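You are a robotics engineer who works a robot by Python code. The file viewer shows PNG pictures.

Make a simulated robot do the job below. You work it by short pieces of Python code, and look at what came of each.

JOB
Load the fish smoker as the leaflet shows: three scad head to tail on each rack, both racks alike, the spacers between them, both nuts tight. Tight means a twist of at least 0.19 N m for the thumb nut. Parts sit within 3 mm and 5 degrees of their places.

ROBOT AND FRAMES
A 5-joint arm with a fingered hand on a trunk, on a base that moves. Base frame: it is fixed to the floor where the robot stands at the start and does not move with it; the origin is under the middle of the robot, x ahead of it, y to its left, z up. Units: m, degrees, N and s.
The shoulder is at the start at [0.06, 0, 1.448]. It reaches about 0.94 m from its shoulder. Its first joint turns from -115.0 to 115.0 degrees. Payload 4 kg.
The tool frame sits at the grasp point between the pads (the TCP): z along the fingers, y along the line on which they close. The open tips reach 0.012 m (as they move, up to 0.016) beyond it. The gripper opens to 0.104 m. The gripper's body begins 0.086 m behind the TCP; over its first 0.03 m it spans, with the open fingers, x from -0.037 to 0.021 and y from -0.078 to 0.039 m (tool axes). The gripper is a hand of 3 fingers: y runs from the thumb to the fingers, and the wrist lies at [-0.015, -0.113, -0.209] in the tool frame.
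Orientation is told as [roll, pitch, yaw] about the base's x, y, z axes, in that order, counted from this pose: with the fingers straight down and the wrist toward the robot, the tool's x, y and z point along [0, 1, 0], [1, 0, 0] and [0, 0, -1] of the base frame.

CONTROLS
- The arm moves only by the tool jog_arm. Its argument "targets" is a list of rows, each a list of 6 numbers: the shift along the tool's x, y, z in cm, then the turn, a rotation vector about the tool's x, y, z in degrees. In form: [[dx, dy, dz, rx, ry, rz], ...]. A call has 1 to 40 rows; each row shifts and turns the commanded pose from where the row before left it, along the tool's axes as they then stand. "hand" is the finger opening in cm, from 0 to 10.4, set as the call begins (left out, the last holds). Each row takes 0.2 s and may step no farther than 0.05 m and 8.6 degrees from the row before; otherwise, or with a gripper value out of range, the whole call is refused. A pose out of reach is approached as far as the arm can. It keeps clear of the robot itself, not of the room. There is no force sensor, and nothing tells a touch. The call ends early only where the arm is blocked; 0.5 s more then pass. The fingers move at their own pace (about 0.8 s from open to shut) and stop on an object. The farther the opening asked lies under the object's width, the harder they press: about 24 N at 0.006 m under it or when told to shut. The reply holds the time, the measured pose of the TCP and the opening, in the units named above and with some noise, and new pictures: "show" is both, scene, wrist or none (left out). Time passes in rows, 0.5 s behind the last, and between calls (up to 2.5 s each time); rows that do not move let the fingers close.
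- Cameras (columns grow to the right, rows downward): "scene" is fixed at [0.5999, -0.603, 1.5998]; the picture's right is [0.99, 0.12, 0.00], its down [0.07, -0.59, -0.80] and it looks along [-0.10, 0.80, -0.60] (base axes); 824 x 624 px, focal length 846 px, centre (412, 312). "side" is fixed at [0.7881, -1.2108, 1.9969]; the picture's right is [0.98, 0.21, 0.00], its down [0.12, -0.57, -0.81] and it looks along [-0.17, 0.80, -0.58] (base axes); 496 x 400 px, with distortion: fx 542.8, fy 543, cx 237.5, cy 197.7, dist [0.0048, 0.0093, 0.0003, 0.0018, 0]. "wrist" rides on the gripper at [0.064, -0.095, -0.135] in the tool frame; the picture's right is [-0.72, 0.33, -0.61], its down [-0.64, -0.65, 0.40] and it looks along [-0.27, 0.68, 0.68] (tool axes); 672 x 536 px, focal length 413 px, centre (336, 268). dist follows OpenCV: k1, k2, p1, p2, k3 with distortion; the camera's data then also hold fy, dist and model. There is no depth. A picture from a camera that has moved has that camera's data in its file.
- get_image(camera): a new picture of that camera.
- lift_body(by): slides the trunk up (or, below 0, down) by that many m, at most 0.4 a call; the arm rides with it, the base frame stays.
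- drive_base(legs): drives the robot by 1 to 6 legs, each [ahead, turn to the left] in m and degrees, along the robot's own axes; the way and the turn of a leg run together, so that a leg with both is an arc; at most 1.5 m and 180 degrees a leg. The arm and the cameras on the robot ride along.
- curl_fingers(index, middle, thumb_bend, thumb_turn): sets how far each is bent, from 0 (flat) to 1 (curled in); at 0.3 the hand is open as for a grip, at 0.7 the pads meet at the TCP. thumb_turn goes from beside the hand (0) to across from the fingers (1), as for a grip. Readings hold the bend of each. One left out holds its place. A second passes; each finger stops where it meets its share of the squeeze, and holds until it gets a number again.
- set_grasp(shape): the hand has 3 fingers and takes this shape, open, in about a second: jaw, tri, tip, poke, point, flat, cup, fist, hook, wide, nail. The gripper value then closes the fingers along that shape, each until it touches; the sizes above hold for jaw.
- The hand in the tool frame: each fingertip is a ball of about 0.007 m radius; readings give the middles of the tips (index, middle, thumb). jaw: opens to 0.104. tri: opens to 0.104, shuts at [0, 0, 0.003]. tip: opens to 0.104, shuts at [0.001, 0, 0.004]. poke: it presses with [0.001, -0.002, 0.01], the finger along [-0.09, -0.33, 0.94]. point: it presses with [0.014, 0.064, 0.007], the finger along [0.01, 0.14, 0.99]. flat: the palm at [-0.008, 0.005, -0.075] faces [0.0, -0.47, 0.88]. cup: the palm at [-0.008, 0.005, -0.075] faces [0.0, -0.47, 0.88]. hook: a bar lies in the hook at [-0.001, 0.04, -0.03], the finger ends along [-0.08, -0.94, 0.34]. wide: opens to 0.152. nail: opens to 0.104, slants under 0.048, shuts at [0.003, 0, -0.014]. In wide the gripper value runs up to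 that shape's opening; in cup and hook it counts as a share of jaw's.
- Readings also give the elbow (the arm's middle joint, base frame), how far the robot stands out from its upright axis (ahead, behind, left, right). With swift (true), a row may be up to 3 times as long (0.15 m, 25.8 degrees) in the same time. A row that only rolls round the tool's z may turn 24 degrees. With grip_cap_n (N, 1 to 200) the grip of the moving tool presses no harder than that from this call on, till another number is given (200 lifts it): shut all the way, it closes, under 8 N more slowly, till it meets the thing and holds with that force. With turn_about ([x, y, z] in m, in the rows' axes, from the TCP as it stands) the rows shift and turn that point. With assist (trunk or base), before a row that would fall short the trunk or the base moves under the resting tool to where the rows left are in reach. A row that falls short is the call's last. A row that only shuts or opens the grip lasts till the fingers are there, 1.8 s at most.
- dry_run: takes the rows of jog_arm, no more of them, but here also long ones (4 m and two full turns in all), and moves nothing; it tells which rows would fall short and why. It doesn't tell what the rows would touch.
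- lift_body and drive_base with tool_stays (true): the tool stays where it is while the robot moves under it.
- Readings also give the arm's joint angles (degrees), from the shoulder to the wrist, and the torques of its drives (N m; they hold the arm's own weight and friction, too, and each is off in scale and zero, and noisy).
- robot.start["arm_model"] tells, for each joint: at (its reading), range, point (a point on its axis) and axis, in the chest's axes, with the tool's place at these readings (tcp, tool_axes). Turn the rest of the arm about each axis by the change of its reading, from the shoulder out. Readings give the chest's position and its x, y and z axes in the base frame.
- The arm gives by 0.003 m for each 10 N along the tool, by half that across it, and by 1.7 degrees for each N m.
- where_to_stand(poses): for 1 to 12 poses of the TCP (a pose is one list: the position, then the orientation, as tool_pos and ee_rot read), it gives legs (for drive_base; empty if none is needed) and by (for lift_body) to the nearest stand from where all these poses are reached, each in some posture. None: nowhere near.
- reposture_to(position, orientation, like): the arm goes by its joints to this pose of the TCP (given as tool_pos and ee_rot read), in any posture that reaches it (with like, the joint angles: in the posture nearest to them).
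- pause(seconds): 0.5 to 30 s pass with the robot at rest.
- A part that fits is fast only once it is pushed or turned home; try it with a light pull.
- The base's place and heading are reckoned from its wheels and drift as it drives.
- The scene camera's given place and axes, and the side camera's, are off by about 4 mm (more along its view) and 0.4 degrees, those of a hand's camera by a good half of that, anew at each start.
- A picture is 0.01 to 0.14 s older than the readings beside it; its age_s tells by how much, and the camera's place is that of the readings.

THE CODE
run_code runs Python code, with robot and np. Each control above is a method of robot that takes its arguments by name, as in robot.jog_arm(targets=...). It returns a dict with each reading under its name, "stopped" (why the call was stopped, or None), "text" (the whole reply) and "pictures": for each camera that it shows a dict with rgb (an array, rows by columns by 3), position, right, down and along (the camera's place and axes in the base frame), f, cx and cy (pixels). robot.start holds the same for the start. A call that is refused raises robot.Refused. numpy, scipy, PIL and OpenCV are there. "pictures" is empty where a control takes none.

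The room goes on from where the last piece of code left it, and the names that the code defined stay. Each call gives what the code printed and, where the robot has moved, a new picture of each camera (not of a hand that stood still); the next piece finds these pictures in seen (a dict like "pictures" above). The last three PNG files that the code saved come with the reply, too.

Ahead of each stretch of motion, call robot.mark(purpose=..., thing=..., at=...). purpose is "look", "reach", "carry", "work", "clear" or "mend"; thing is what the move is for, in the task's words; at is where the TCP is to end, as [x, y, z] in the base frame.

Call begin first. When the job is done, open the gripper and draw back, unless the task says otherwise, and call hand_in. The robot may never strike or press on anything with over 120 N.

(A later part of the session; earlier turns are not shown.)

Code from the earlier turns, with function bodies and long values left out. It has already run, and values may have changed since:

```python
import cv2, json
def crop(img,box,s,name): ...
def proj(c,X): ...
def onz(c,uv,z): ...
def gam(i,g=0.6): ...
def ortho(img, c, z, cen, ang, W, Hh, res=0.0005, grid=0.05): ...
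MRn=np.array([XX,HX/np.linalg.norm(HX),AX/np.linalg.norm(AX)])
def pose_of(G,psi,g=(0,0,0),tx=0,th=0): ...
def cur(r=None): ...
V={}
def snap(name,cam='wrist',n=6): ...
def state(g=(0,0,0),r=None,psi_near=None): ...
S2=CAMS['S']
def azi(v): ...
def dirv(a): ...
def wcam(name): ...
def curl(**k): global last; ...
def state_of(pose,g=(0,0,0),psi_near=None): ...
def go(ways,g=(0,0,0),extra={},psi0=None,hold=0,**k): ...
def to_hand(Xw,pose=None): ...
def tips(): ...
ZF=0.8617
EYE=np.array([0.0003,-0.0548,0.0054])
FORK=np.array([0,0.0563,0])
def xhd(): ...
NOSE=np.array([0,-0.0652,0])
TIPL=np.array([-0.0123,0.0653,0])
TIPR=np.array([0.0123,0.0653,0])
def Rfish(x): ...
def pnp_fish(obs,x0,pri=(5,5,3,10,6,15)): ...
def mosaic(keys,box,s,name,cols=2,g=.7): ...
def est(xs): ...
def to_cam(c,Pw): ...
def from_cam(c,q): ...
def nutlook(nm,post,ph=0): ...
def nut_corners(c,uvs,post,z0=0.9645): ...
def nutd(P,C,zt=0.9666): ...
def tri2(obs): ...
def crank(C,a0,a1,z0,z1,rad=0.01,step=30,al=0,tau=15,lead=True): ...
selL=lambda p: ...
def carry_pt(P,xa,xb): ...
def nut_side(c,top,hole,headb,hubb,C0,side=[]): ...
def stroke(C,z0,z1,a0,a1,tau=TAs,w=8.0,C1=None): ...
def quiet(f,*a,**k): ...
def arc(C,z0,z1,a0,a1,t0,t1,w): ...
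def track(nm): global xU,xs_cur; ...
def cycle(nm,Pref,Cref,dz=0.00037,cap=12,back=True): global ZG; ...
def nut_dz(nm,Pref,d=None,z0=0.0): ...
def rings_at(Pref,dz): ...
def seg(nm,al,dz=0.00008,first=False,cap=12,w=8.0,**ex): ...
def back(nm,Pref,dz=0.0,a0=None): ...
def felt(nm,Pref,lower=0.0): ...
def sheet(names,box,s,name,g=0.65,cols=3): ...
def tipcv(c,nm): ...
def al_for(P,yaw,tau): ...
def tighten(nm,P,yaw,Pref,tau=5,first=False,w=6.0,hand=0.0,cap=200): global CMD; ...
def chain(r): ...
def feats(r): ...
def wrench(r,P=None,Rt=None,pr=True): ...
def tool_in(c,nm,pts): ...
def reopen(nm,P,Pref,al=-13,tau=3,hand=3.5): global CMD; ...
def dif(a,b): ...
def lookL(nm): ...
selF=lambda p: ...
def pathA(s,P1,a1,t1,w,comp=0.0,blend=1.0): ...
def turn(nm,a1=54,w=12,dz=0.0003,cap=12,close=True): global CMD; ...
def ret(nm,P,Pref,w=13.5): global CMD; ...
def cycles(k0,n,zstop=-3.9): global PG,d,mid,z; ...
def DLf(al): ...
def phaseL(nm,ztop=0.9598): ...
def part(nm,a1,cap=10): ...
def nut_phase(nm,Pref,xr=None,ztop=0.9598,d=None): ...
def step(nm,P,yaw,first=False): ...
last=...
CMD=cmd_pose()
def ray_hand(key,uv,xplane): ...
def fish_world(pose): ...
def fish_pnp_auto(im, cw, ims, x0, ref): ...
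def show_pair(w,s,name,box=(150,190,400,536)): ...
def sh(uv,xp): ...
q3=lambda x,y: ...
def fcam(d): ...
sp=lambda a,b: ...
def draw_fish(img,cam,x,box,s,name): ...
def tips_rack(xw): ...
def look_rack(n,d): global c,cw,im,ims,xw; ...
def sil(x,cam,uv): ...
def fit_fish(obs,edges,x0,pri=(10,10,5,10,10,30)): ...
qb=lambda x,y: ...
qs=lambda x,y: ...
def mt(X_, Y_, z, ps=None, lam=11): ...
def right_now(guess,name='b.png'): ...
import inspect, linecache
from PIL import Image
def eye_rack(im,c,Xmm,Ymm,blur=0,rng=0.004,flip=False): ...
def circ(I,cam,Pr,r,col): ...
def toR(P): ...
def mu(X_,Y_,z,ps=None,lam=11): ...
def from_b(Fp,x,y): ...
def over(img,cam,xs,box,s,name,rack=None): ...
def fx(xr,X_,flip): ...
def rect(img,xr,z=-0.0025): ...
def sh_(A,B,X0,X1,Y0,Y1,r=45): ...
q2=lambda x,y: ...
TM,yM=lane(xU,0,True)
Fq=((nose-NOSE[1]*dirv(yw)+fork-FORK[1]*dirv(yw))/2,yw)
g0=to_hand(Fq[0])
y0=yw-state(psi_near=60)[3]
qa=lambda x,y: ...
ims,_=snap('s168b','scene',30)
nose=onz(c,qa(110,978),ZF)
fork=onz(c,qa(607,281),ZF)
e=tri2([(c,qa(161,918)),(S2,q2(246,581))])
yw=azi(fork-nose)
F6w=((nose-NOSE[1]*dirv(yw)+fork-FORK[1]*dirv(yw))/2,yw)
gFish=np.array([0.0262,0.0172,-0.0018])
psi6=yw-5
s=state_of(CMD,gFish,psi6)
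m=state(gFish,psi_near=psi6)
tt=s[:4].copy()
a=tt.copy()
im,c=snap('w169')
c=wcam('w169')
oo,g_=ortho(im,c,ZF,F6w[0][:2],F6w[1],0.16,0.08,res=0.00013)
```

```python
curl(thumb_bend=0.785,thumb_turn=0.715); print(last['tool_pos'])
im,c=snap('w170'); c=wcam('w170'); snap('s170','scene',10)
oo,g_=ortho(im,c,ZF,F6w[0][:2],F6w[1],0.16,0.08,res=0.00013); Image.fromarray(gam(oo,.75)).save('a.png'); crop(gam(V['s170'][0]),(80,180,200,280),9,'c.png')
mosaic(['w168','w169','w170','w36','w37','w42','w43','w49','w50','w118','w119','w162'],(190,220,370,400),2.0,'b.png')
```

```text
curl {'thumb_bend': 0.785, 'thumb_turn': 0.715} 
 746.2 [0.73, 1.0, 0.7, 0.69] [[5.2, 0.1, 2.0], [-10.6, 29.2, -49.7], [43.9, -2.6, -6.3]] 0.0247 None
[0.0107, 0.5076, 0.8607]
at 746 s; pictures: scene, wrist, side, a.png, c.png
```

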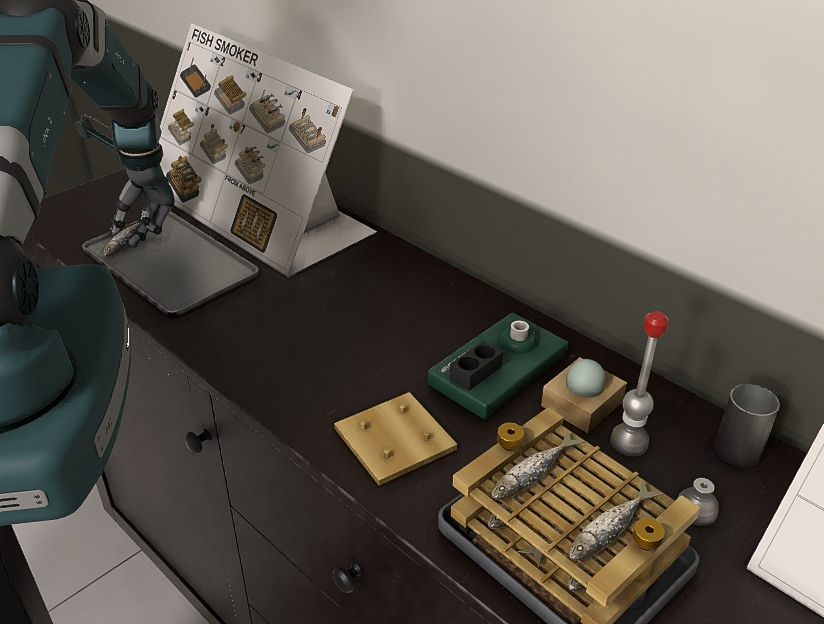

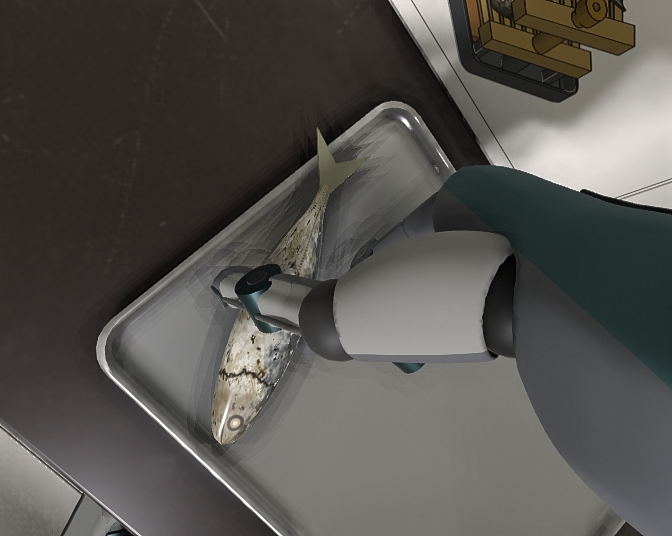

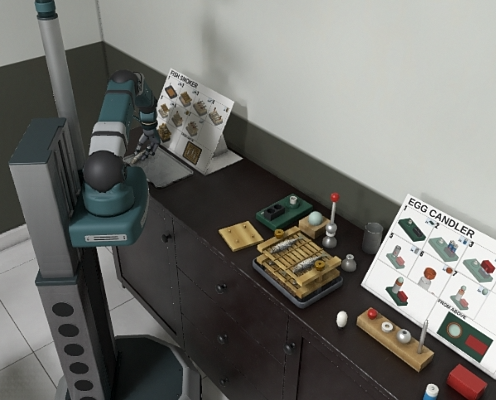

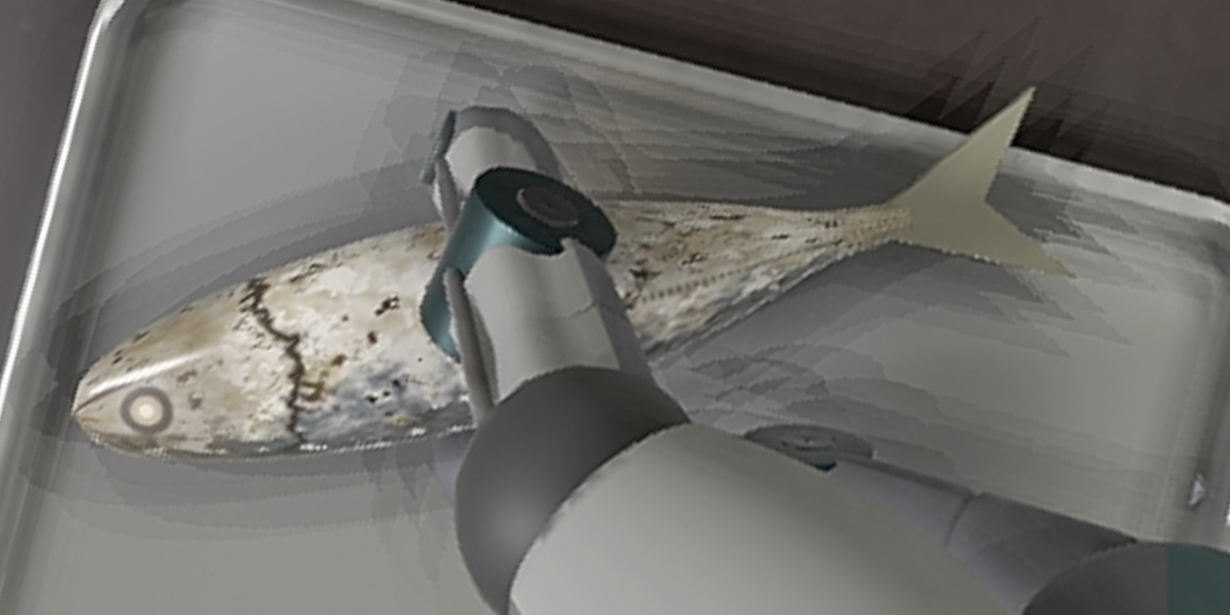

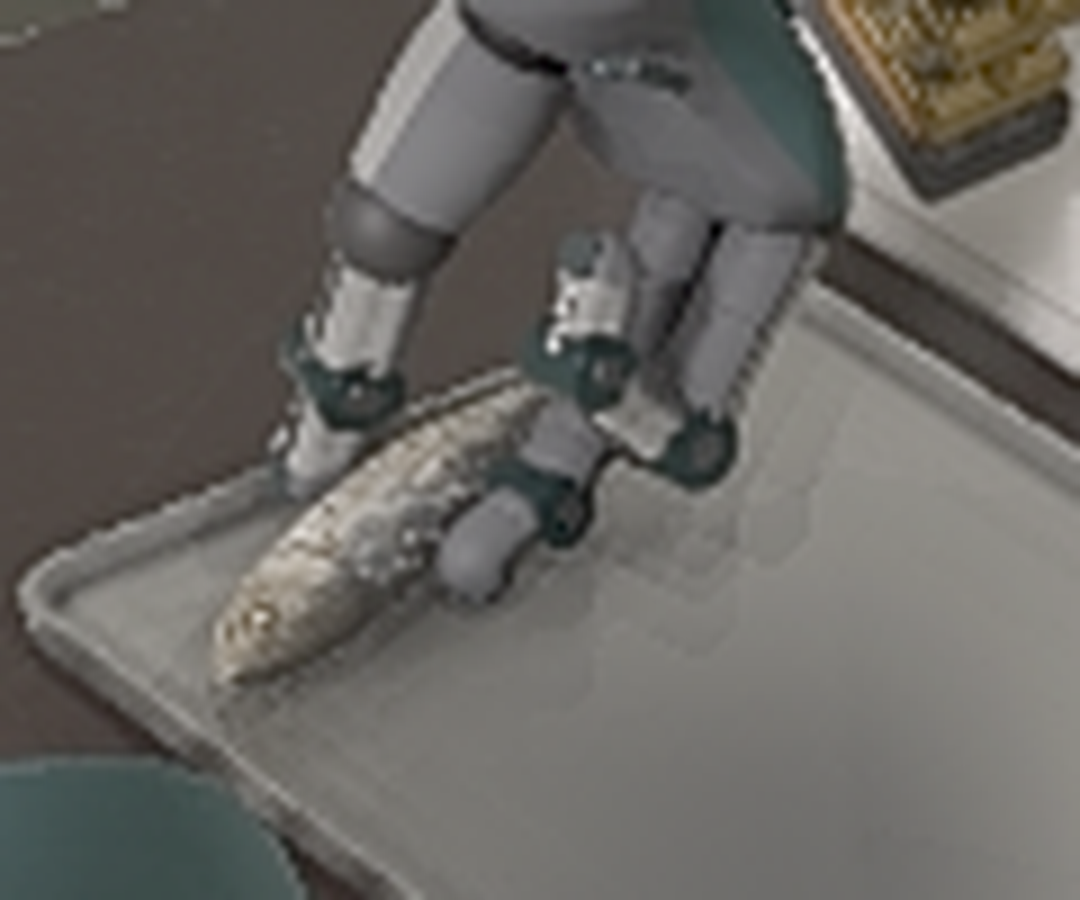

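```python
ims,_=snap('s170b','scene',30); im,_=snap('w170b','wrist',10); c=wcam('w170b')
tl=[]
for k in ['w169','w170','w37','w42','w43','w50','w119','w162']:
    I=np.array(Image.fromarray(gam(V[k][0],.7)).crop((180,120,380,470)).resize((400,700),Image.LANCZOS)); cv2.putText(I,k,(5,25),0,0.8,(255,0,0),2); tl.append(I)
Image.fromarray(np.vstack([np.hstack(tl[:4]),np.hstack(tl[4:])])).save('b.png')
crop(gam(im,.8),(170,80,420,460),3,'a.png'); crop(gam(ims,.6),(95,205,165,265),16,'c.png')
```

```text
at 746 s; pictures: b.png, a.png, c.png
```

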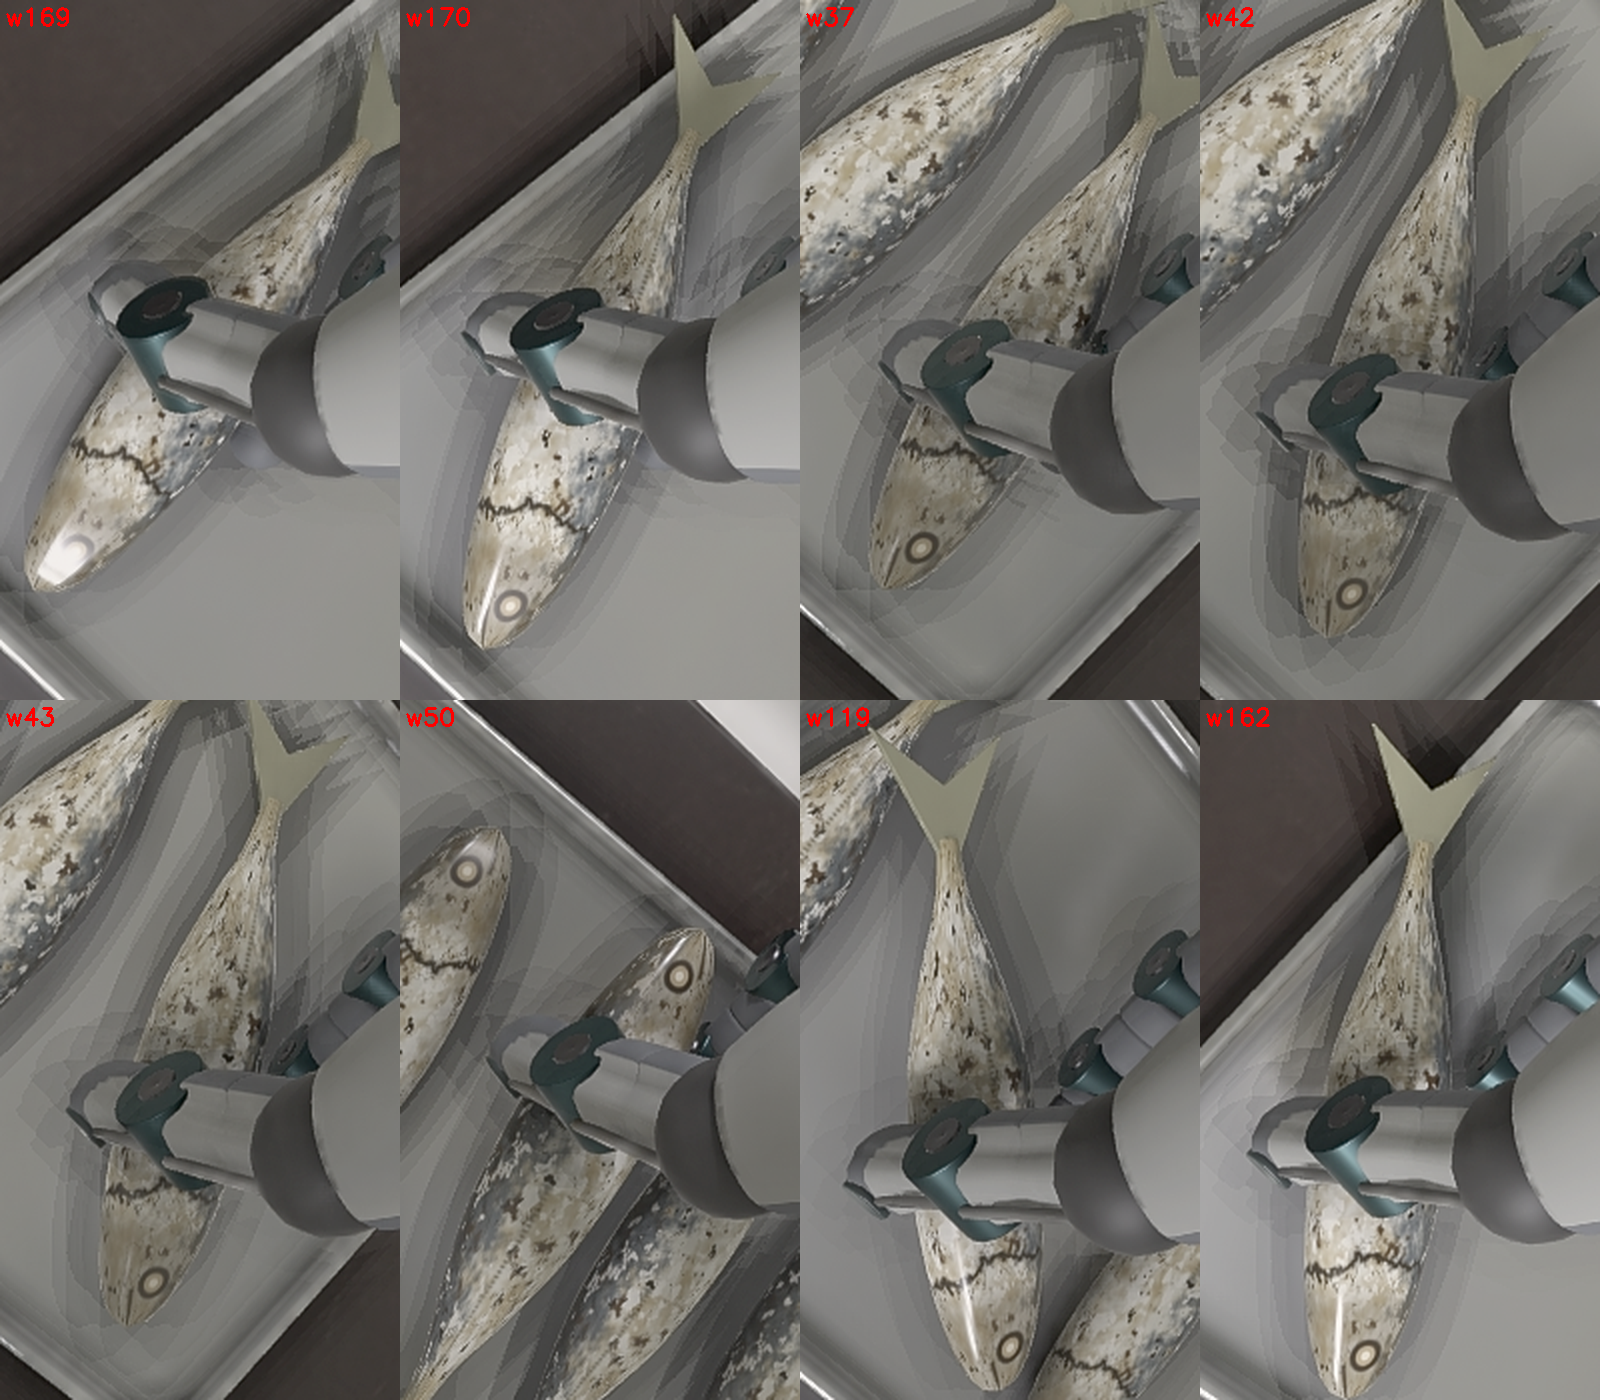

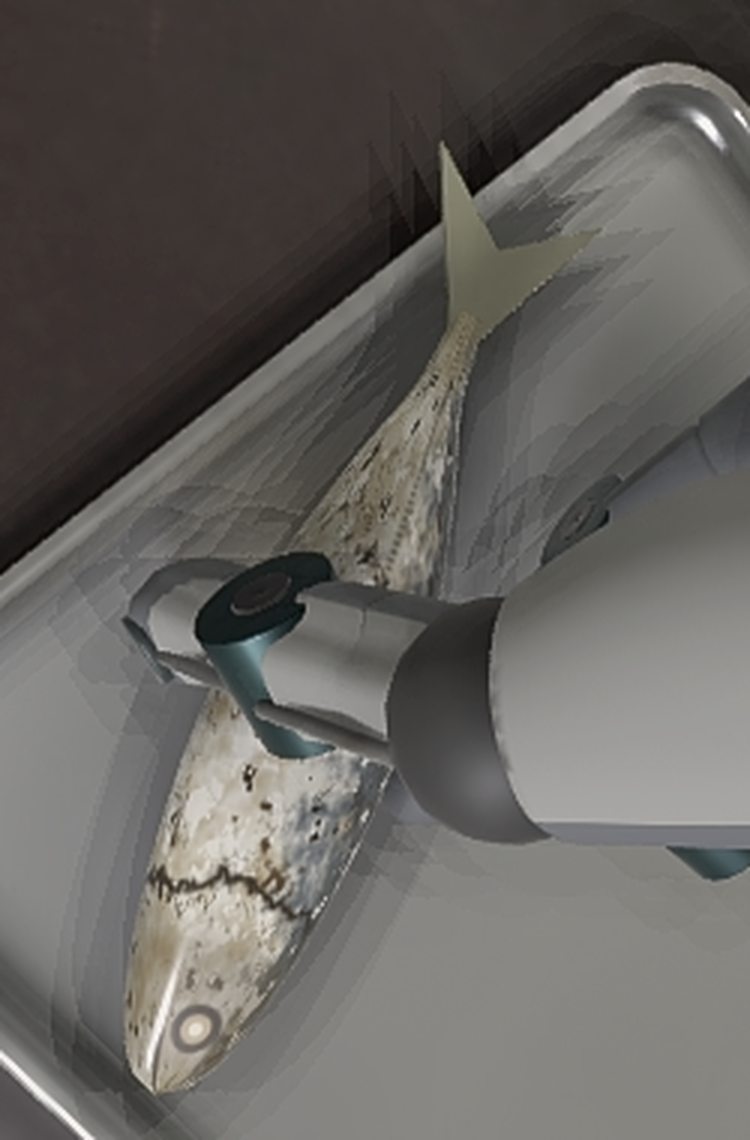

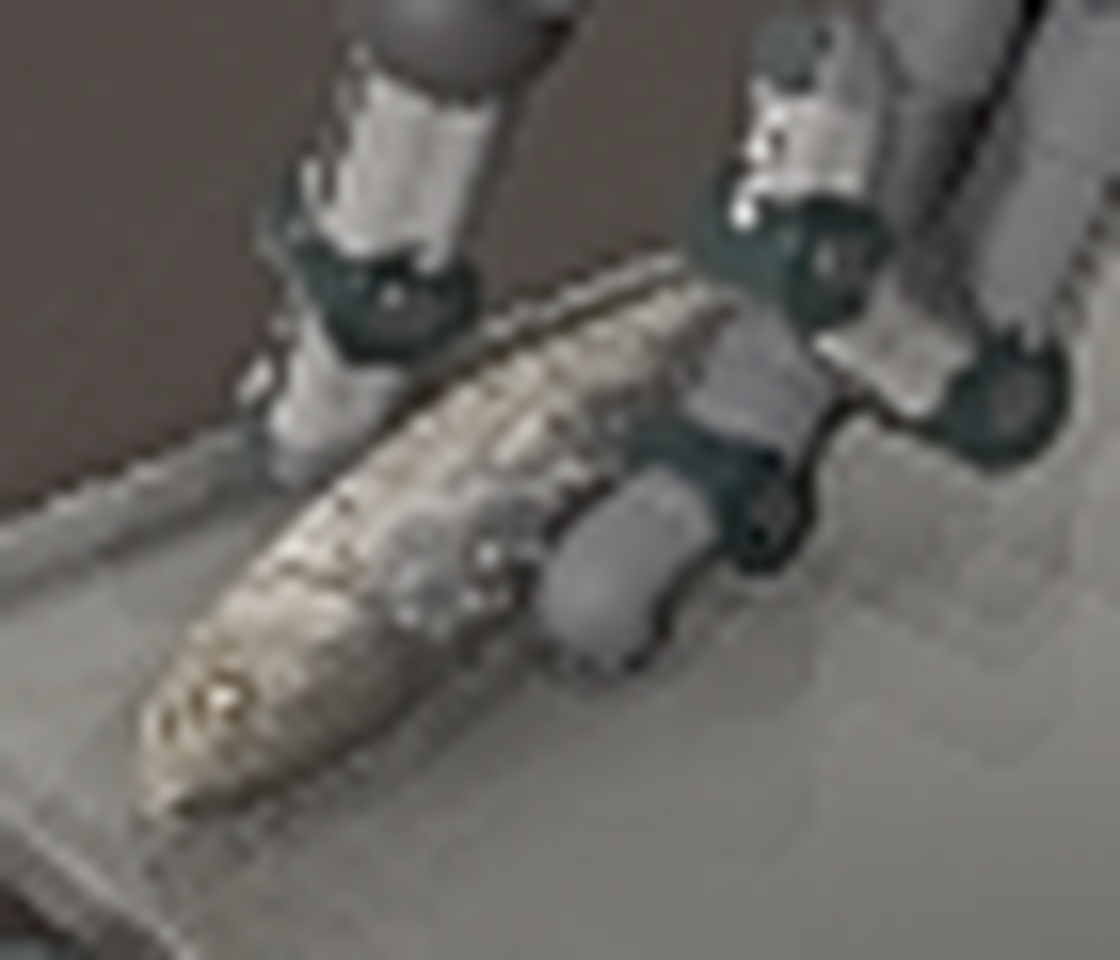

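```python
q3_=lambda x,y:np.array([95+x/16,205+y/16])
obs=[(c,EYE,qa(196,1028),.6),(c,FORK,qa(498,249),.6),(c,TIPL,qa(442,141),1),(c,TIPR,qa(600,231),1),(c,NOSE,qa(157,1093),1),(S2,EYE,q3_(226,700),.5),(S2,NOSE,q3_(160,800),1)]
x6=pnp_fish(obs,[-0.005,0.527,ZF,80,0,5]); print(x6.round(4),(to_hand(x6[:3])*1000).round(1),x6[3]-state(psi_near=55)[3])
Pt=tri2([(c,qa(188,618)),(S2,q3_(320,435))]); Pi=tri2([(c,qa(415,780)),(S2,q3_(597,597))])
for P in (Pt,Pi): print(P.round(4),(to_hand(P)*1000).round(1),((P-x6[:3])@Rfish(x6)*1000).round(1))
print(((tips()-x6[:3])@Rfish(x6)*1000).round(1))
```

```text
res [ 0.2  0.5  0.1 -0.5  0.3  1.3 -0.3 -0.8 -0.9 -0.5  0.6 -0.2  0.7  0.2]
[-0.0083  0.5284  0.8621 80.3865  0.2693  1.1553] [26.5  9.6 -1.2] 18.20660778425279
[-0.0288  0.5266  0.8659] [43.8 -1.6 -5.1] [-20.   -5.2   3.5]
[0.0067 0.5098 0.8597] [4.6 0.  1. ] [ 17.9 -15.9  -1.9]
[[ 17.4 -15.6  -2.9]
 [ 40.5   7.1  49.2]
 [-20.4  -6.1   4.7]]
at 746 s; pictures: none, as the robot has not moved
```

```python
g0=to_hand(x6[:3]); y0=x6[3]-state(psi_near=60)[3]
robot.mark(purpose='carry',thing='scad 6 to the middle lane of the upper rack',at=[float(v) for v in pose_of(TM,yM-360-y0,g0)[0]])
s=state_of(CMD,g0,60)
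go([[s[0],s[1],s[2]+0.014,s[3]]],g=g0,v=0.005)
im,c=snap('w171'); c=wcam('w171'); ims,_=snap('s171','scene',20)
crop(gam(im,.8),(170,80,420,500),3,'b.png'); crop(gam(ims,.6),(95,195,165,265),16,'a.png')
```

```text
t 747.5 stopped None pos [0.0117, 0.5067, 0.8746] rot [0.1, 36.8, 62.2] q [-85.2, 63.8, 0.0, 65.8, 0.0, 50.3, 38.7] tq [0.25, -16.58, -0.4, -7.87, 0.04, 0.02, -0.1]
  bend [0.7, 1.0, 0.74, 0.76] xhd [[4.3, 4.3, 7.4], [-10.6, 29.2, -49.7], [35.1, 4.0, -2.2]]
  state [-0.0073  0.5275  0.8759 62.14   -0.2005  0.0801] want [-0.0076  0.5263  0.8756 62.2598  0.      0.    ]
at 748 s; pictures: scene, wrist, side, b.png, a.png
```

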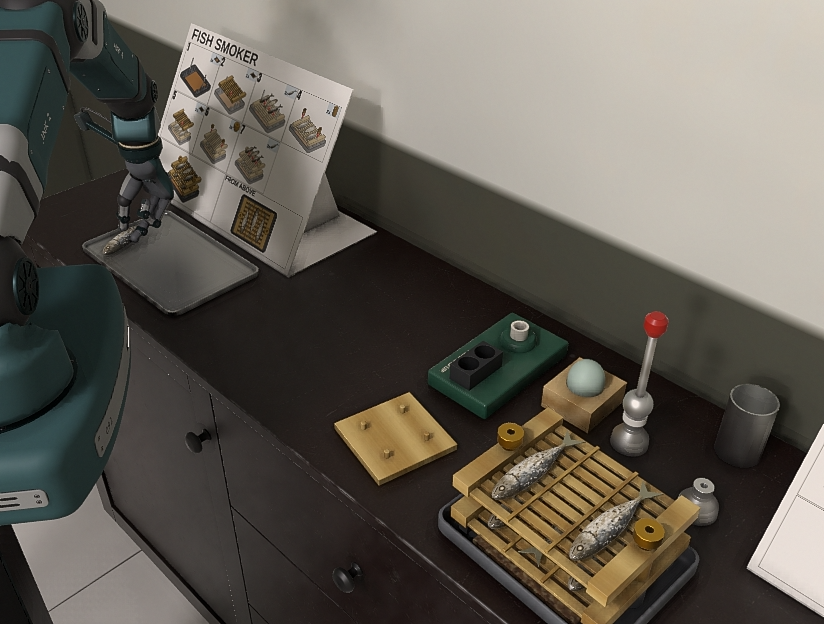

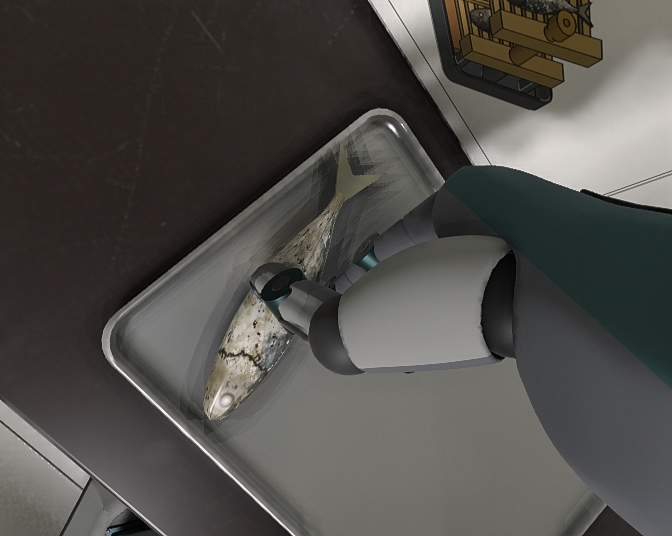

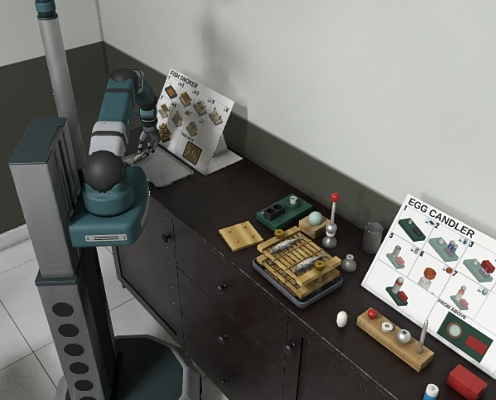

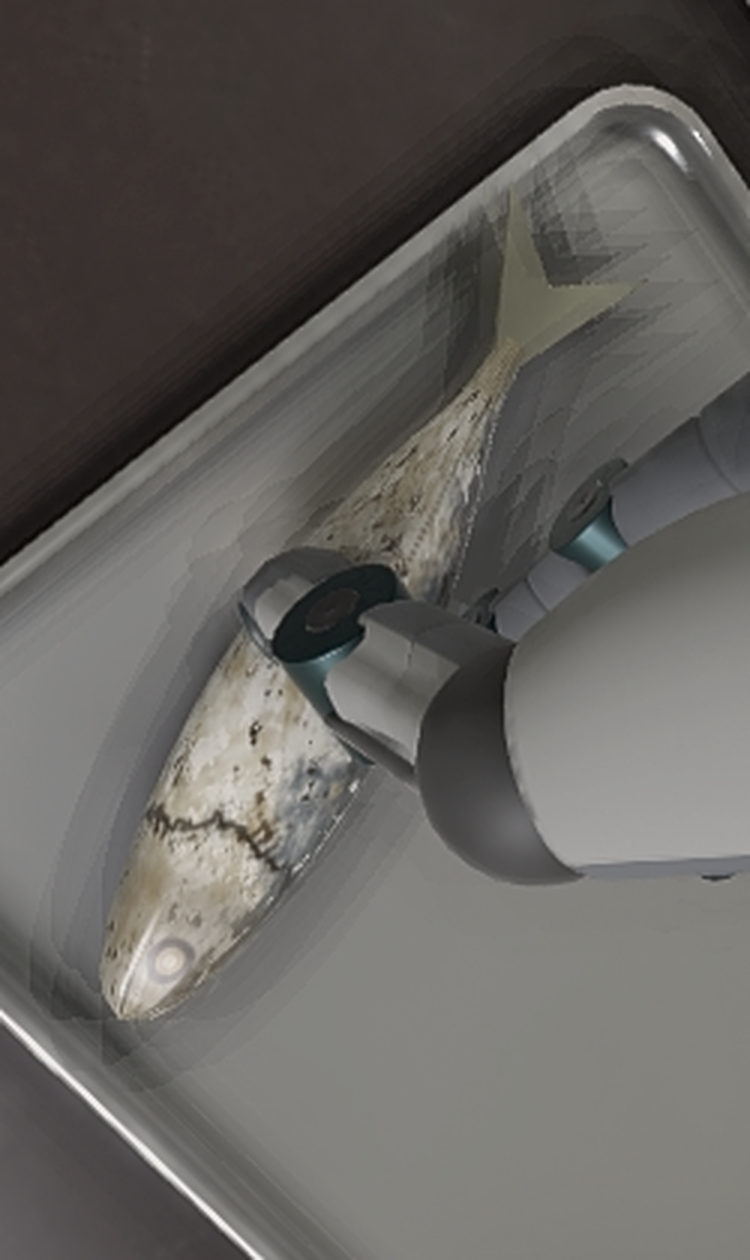

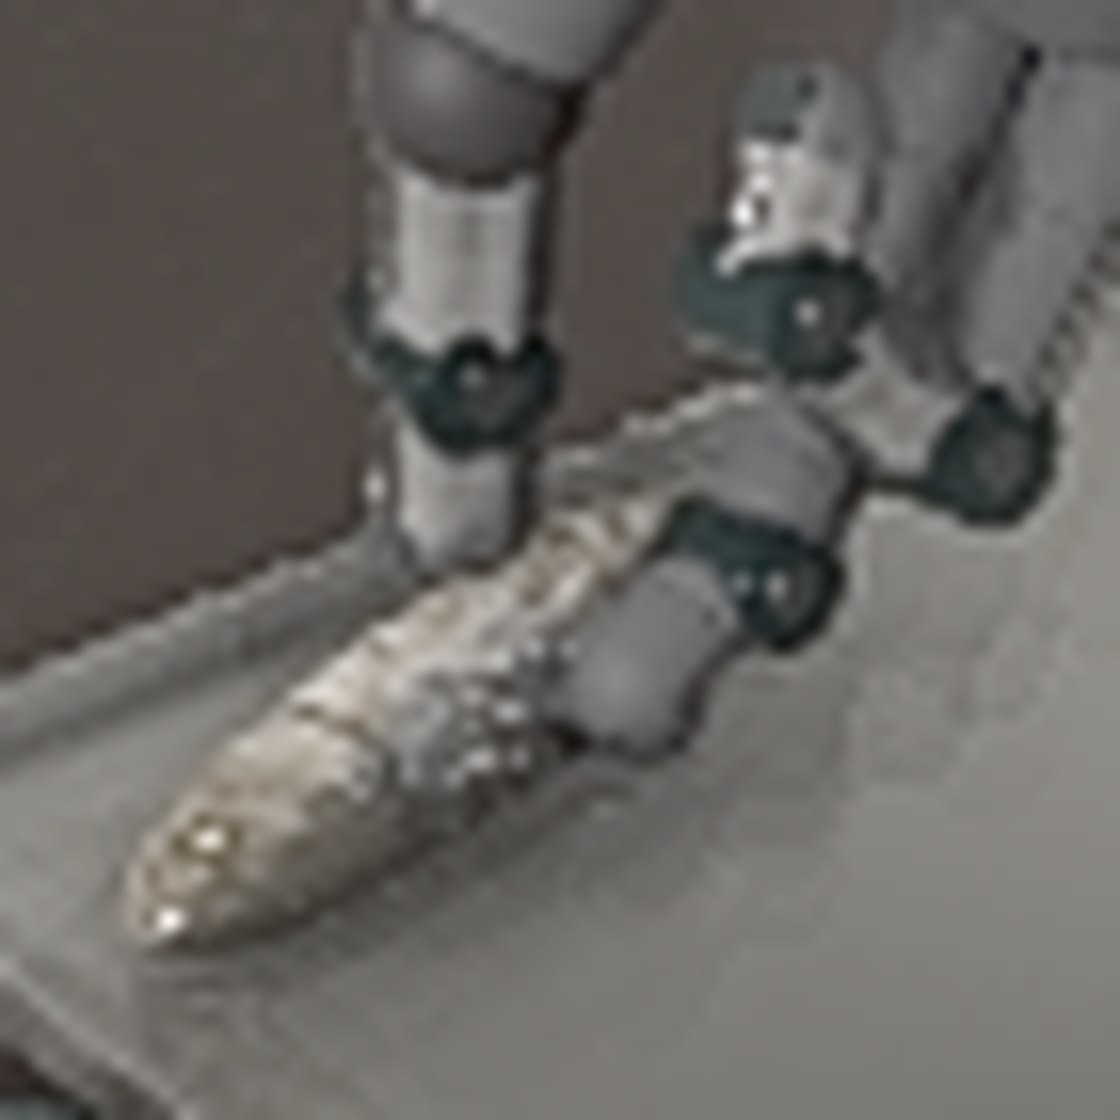

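```python
tl=[]; BX={}
for k in ['s30','s37','s43','s118','s119','s162','s170','s126','s130']:
    p,R=V[k][2]; u=np.array(proj(S2,p+R@MRn.T@np.array([0.018,0,-0.008]))).round().astype(int); bx=(u[0]-32,u[1]-26,u[0]+32,u[1]+30); BX[k]=bx
    I=np.array(Image.fromarray(gam(V[k][0],.6)).crop(bx).resize((512,448),Image.LANCZOS)); cv2.putText(I,k,(5,25),0,0.8,(255,0,0),2)
    for t in V[k][3]['fingertips'][::2]:
        q=(np.array(proj(S2,p+R@np.array(t)))-bx[:2])*8; cv2.circle(I,tuple(np.round(q).astype(int).tolist()),3,(255,0,0),-1)
    tl.append(I)
Image.fromarray(np.vstack([np.hstack(tl[i:i+3]) for i in (0,3,6)])).save('a.png')
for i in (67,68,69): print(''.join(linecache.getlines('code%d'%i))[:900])
```

```text
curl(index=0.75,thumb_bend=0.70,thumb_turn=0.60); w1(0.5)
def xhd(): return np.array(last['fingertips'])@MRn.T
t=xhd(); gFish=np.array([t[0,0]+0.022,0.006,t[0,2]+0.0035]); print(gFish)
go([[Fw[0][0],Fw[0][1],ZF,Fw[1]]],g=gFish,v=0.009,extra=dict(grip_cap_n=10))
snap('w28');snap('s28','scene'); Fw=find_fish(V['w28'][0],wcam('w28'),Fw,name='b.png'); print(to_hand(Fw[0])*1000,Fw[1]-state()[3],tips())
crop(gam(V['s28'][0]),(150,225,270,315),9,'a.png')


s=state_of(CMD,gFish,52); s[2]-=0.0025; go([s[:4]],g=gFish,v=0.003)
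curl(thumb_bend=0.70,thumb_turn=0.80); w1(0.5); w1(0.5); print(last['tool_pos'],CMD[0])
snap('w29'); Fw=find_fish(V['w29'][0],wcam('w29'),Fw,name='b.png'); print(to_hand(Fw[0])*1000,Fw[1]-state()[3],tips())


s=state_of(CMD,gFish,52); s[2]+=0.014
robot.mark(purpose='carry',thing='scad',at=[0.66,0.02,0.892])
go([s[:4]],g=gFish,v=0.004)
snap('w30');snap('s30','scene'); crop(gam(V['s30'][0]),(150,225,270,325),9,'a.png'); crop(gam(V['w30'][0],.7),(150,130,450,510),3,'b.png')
at 748 s; pictures: a.png
```

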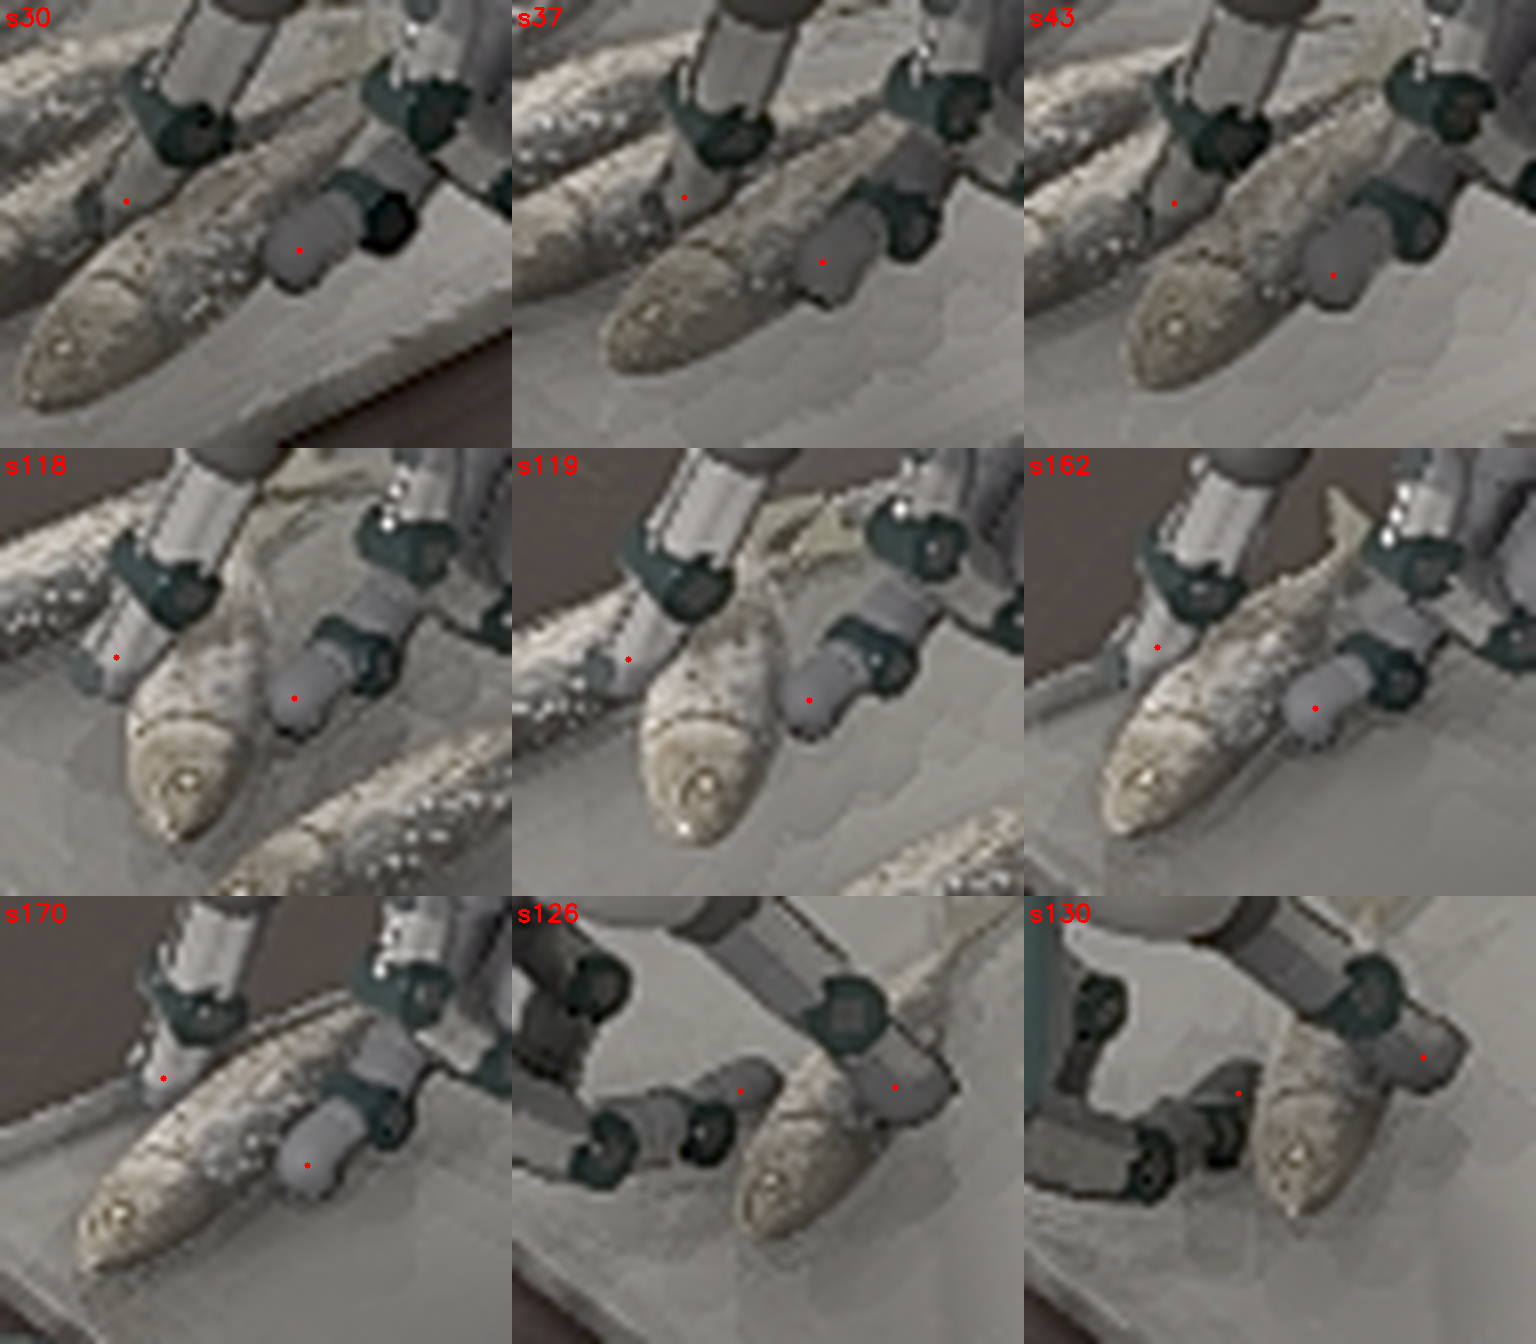

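```python
nose=onz(c,qa(122,1020),ZF); fork=onz(c,qa(549,285),ZF); print(np.linalg.norm(fork-nose))
yw=azi(fork-nose); F6w=((nose-NOSE[1]*dirv(yw)+fork-FORK[1]*dirv(yw))/2,yw); print(F6w,to_hand(F6w[0])*1000,yw-state(psi_near=60)[3])
gFish=np.array([0.0275,0.0185,-0.0018]); psi6=yw-3
robot.mark(purpose='mend',thing='scad 6 (slipped back onto the tray)',at=[float(v) for v in pose_of(F6w[0],psi6,gFish)[0]])
curl(index=0.735,thumb_bend=0.70,thumb_turn=0.60)
s=state_of(CMD,gFish,psi6); m=state(gFish,psi_near=psi6); tt=s[:4].copy(); tt[:2]+=F6w[0][:2]-m[:2]; tt[2]=ZF+0.016; tt[3]=psi6+s[3]-m[3]
go([tt],g=gFish,v=0.003,extra=dict(grip_cap_n=200))
im,c=snap('w172'); c=wcam('w172')
oo,g_=ortho(im,c,ZF,F6w[0][:2],F6w[1],0.16,0.08,res=0.00013); Image.fromarray(gam(oo,.75)).save('a.png'); print(to_hand(F6w[0])*1000)
```

```text
0.12149174524601503
(array([-0.0039,  0.5285,  0.8617]), np.float64(72.1606117925363)) [23.9532 11.9793 12.9755] 10.020654291686832
curl {'index': 0.735, 'thumb_bend': 0.7, 'thumb_turn': 0.6} 
 748.9 [0.73, 1.0, 0.7, 0.75] [[4.5, -0.2, -0.5], [-10.6, 29.2, -49.7], [38.3, -7.0, -7.9]] 0.0197 None
t 749.8 stopped None pos [0.0148, 0.5024, 0.8749] rot [0.1, 37.0, 69.1] q [-85.3, 63.4, 0.0, 66.4, 0.0, 50.2, 31.8] tq [0.17, -16.94, -0.52, -7.74, -0.01, 0.05, -0.12]
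  bend [0.73, 1.0, 0.72, 0.67] xhd [[4.5, -0.2, -0.5], [-10.6, 29.2, -49.7], [48.4, -2.8, -10.0]]
  state [-0.0043  0.5295  0.8767 69.0398 -0.0005  0.0799] want [-0.0041  0.5273  0.8777 69.2603  0.      0.    ]
[26.7678 17.7236 13.2375]
at 750 s; pictures: scene, wrist, side, a.png
```

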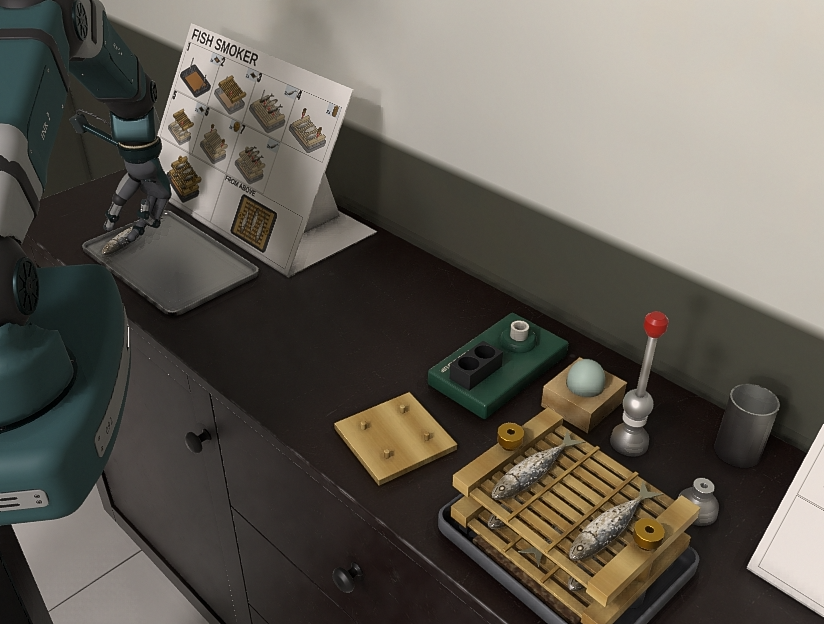

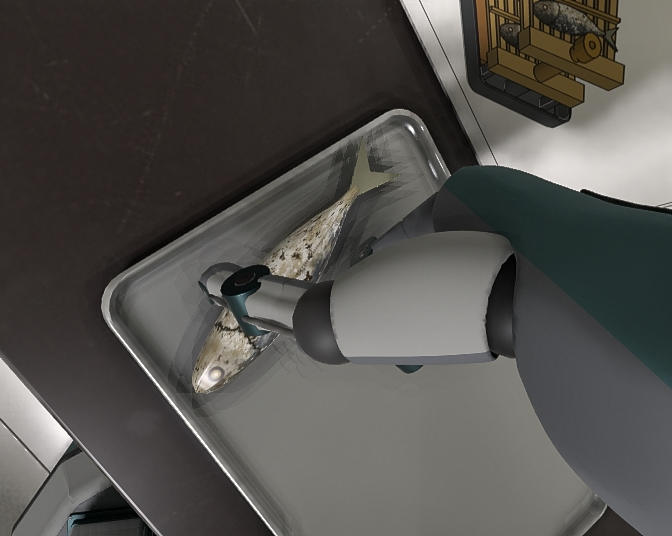

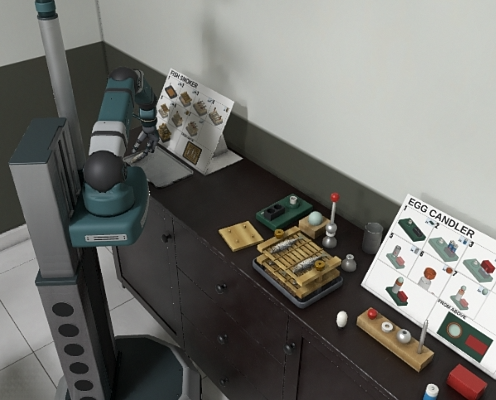

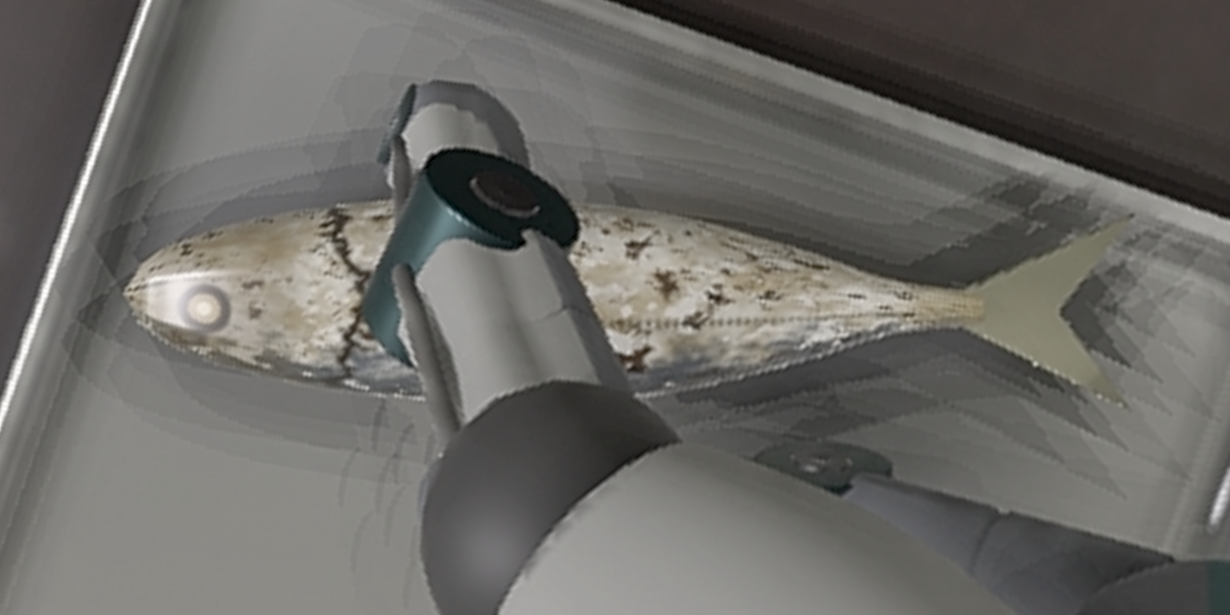

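```python
tt[2]=ZF; tt[:2]+=0.001*dirv(F6w[1])[:2]
go([tt],g=gFish,v=0.007)
curl(thumb_bend=0.755,thumb_turn=0.735); print(last['tool_pos'])
im,c=snap('w173'); c=wcam('w173'); ims,_=snap('s173','scene',20)
crop(gam(im,.8),(170,80,420,500),3,'b.png'); crop(gam(ims,.6),(95,200,165,270),16,'a.png')
```

```text
t 750.9 stopped None pos [0.0148, 0.5027, 0.8599] rot [0.0, 37.1, 69.1] q [-85.1, 65.4, 0.0, 65.3, 0.0, 49.3, 31.7] tq [0.26, -17.05, -0.65, -7.29, 0.07, -0.21, 0.0]
  bend [0.74, 1.0, 0.74, 0.69] xhd [[5.7, 0.0, -0.9], [-10.6, 29.2, -49.7], [48.4, -2.8, -10.0]]
  state [-0.0043  0.5298  0.8617 69.1     0.0995 -0.    ] want [-0.0037  0.5283  0.8617 69.2603  0.      0.    ]
curl {'thumb_bend': 0.755, 'thumb_turn': 0.735} 
 752.2 [0.73, 1.0, 0.78, 0.74] [[6.1, -0.2, 0.3], [-10.6, 29.2, -49.7], [40.4, 6.6, -4.9]] 0.0209 None
[0.017, 0.5017, 0.8604]
at 752 s; pictures: scene, wrist, side, b.png, a.png
```

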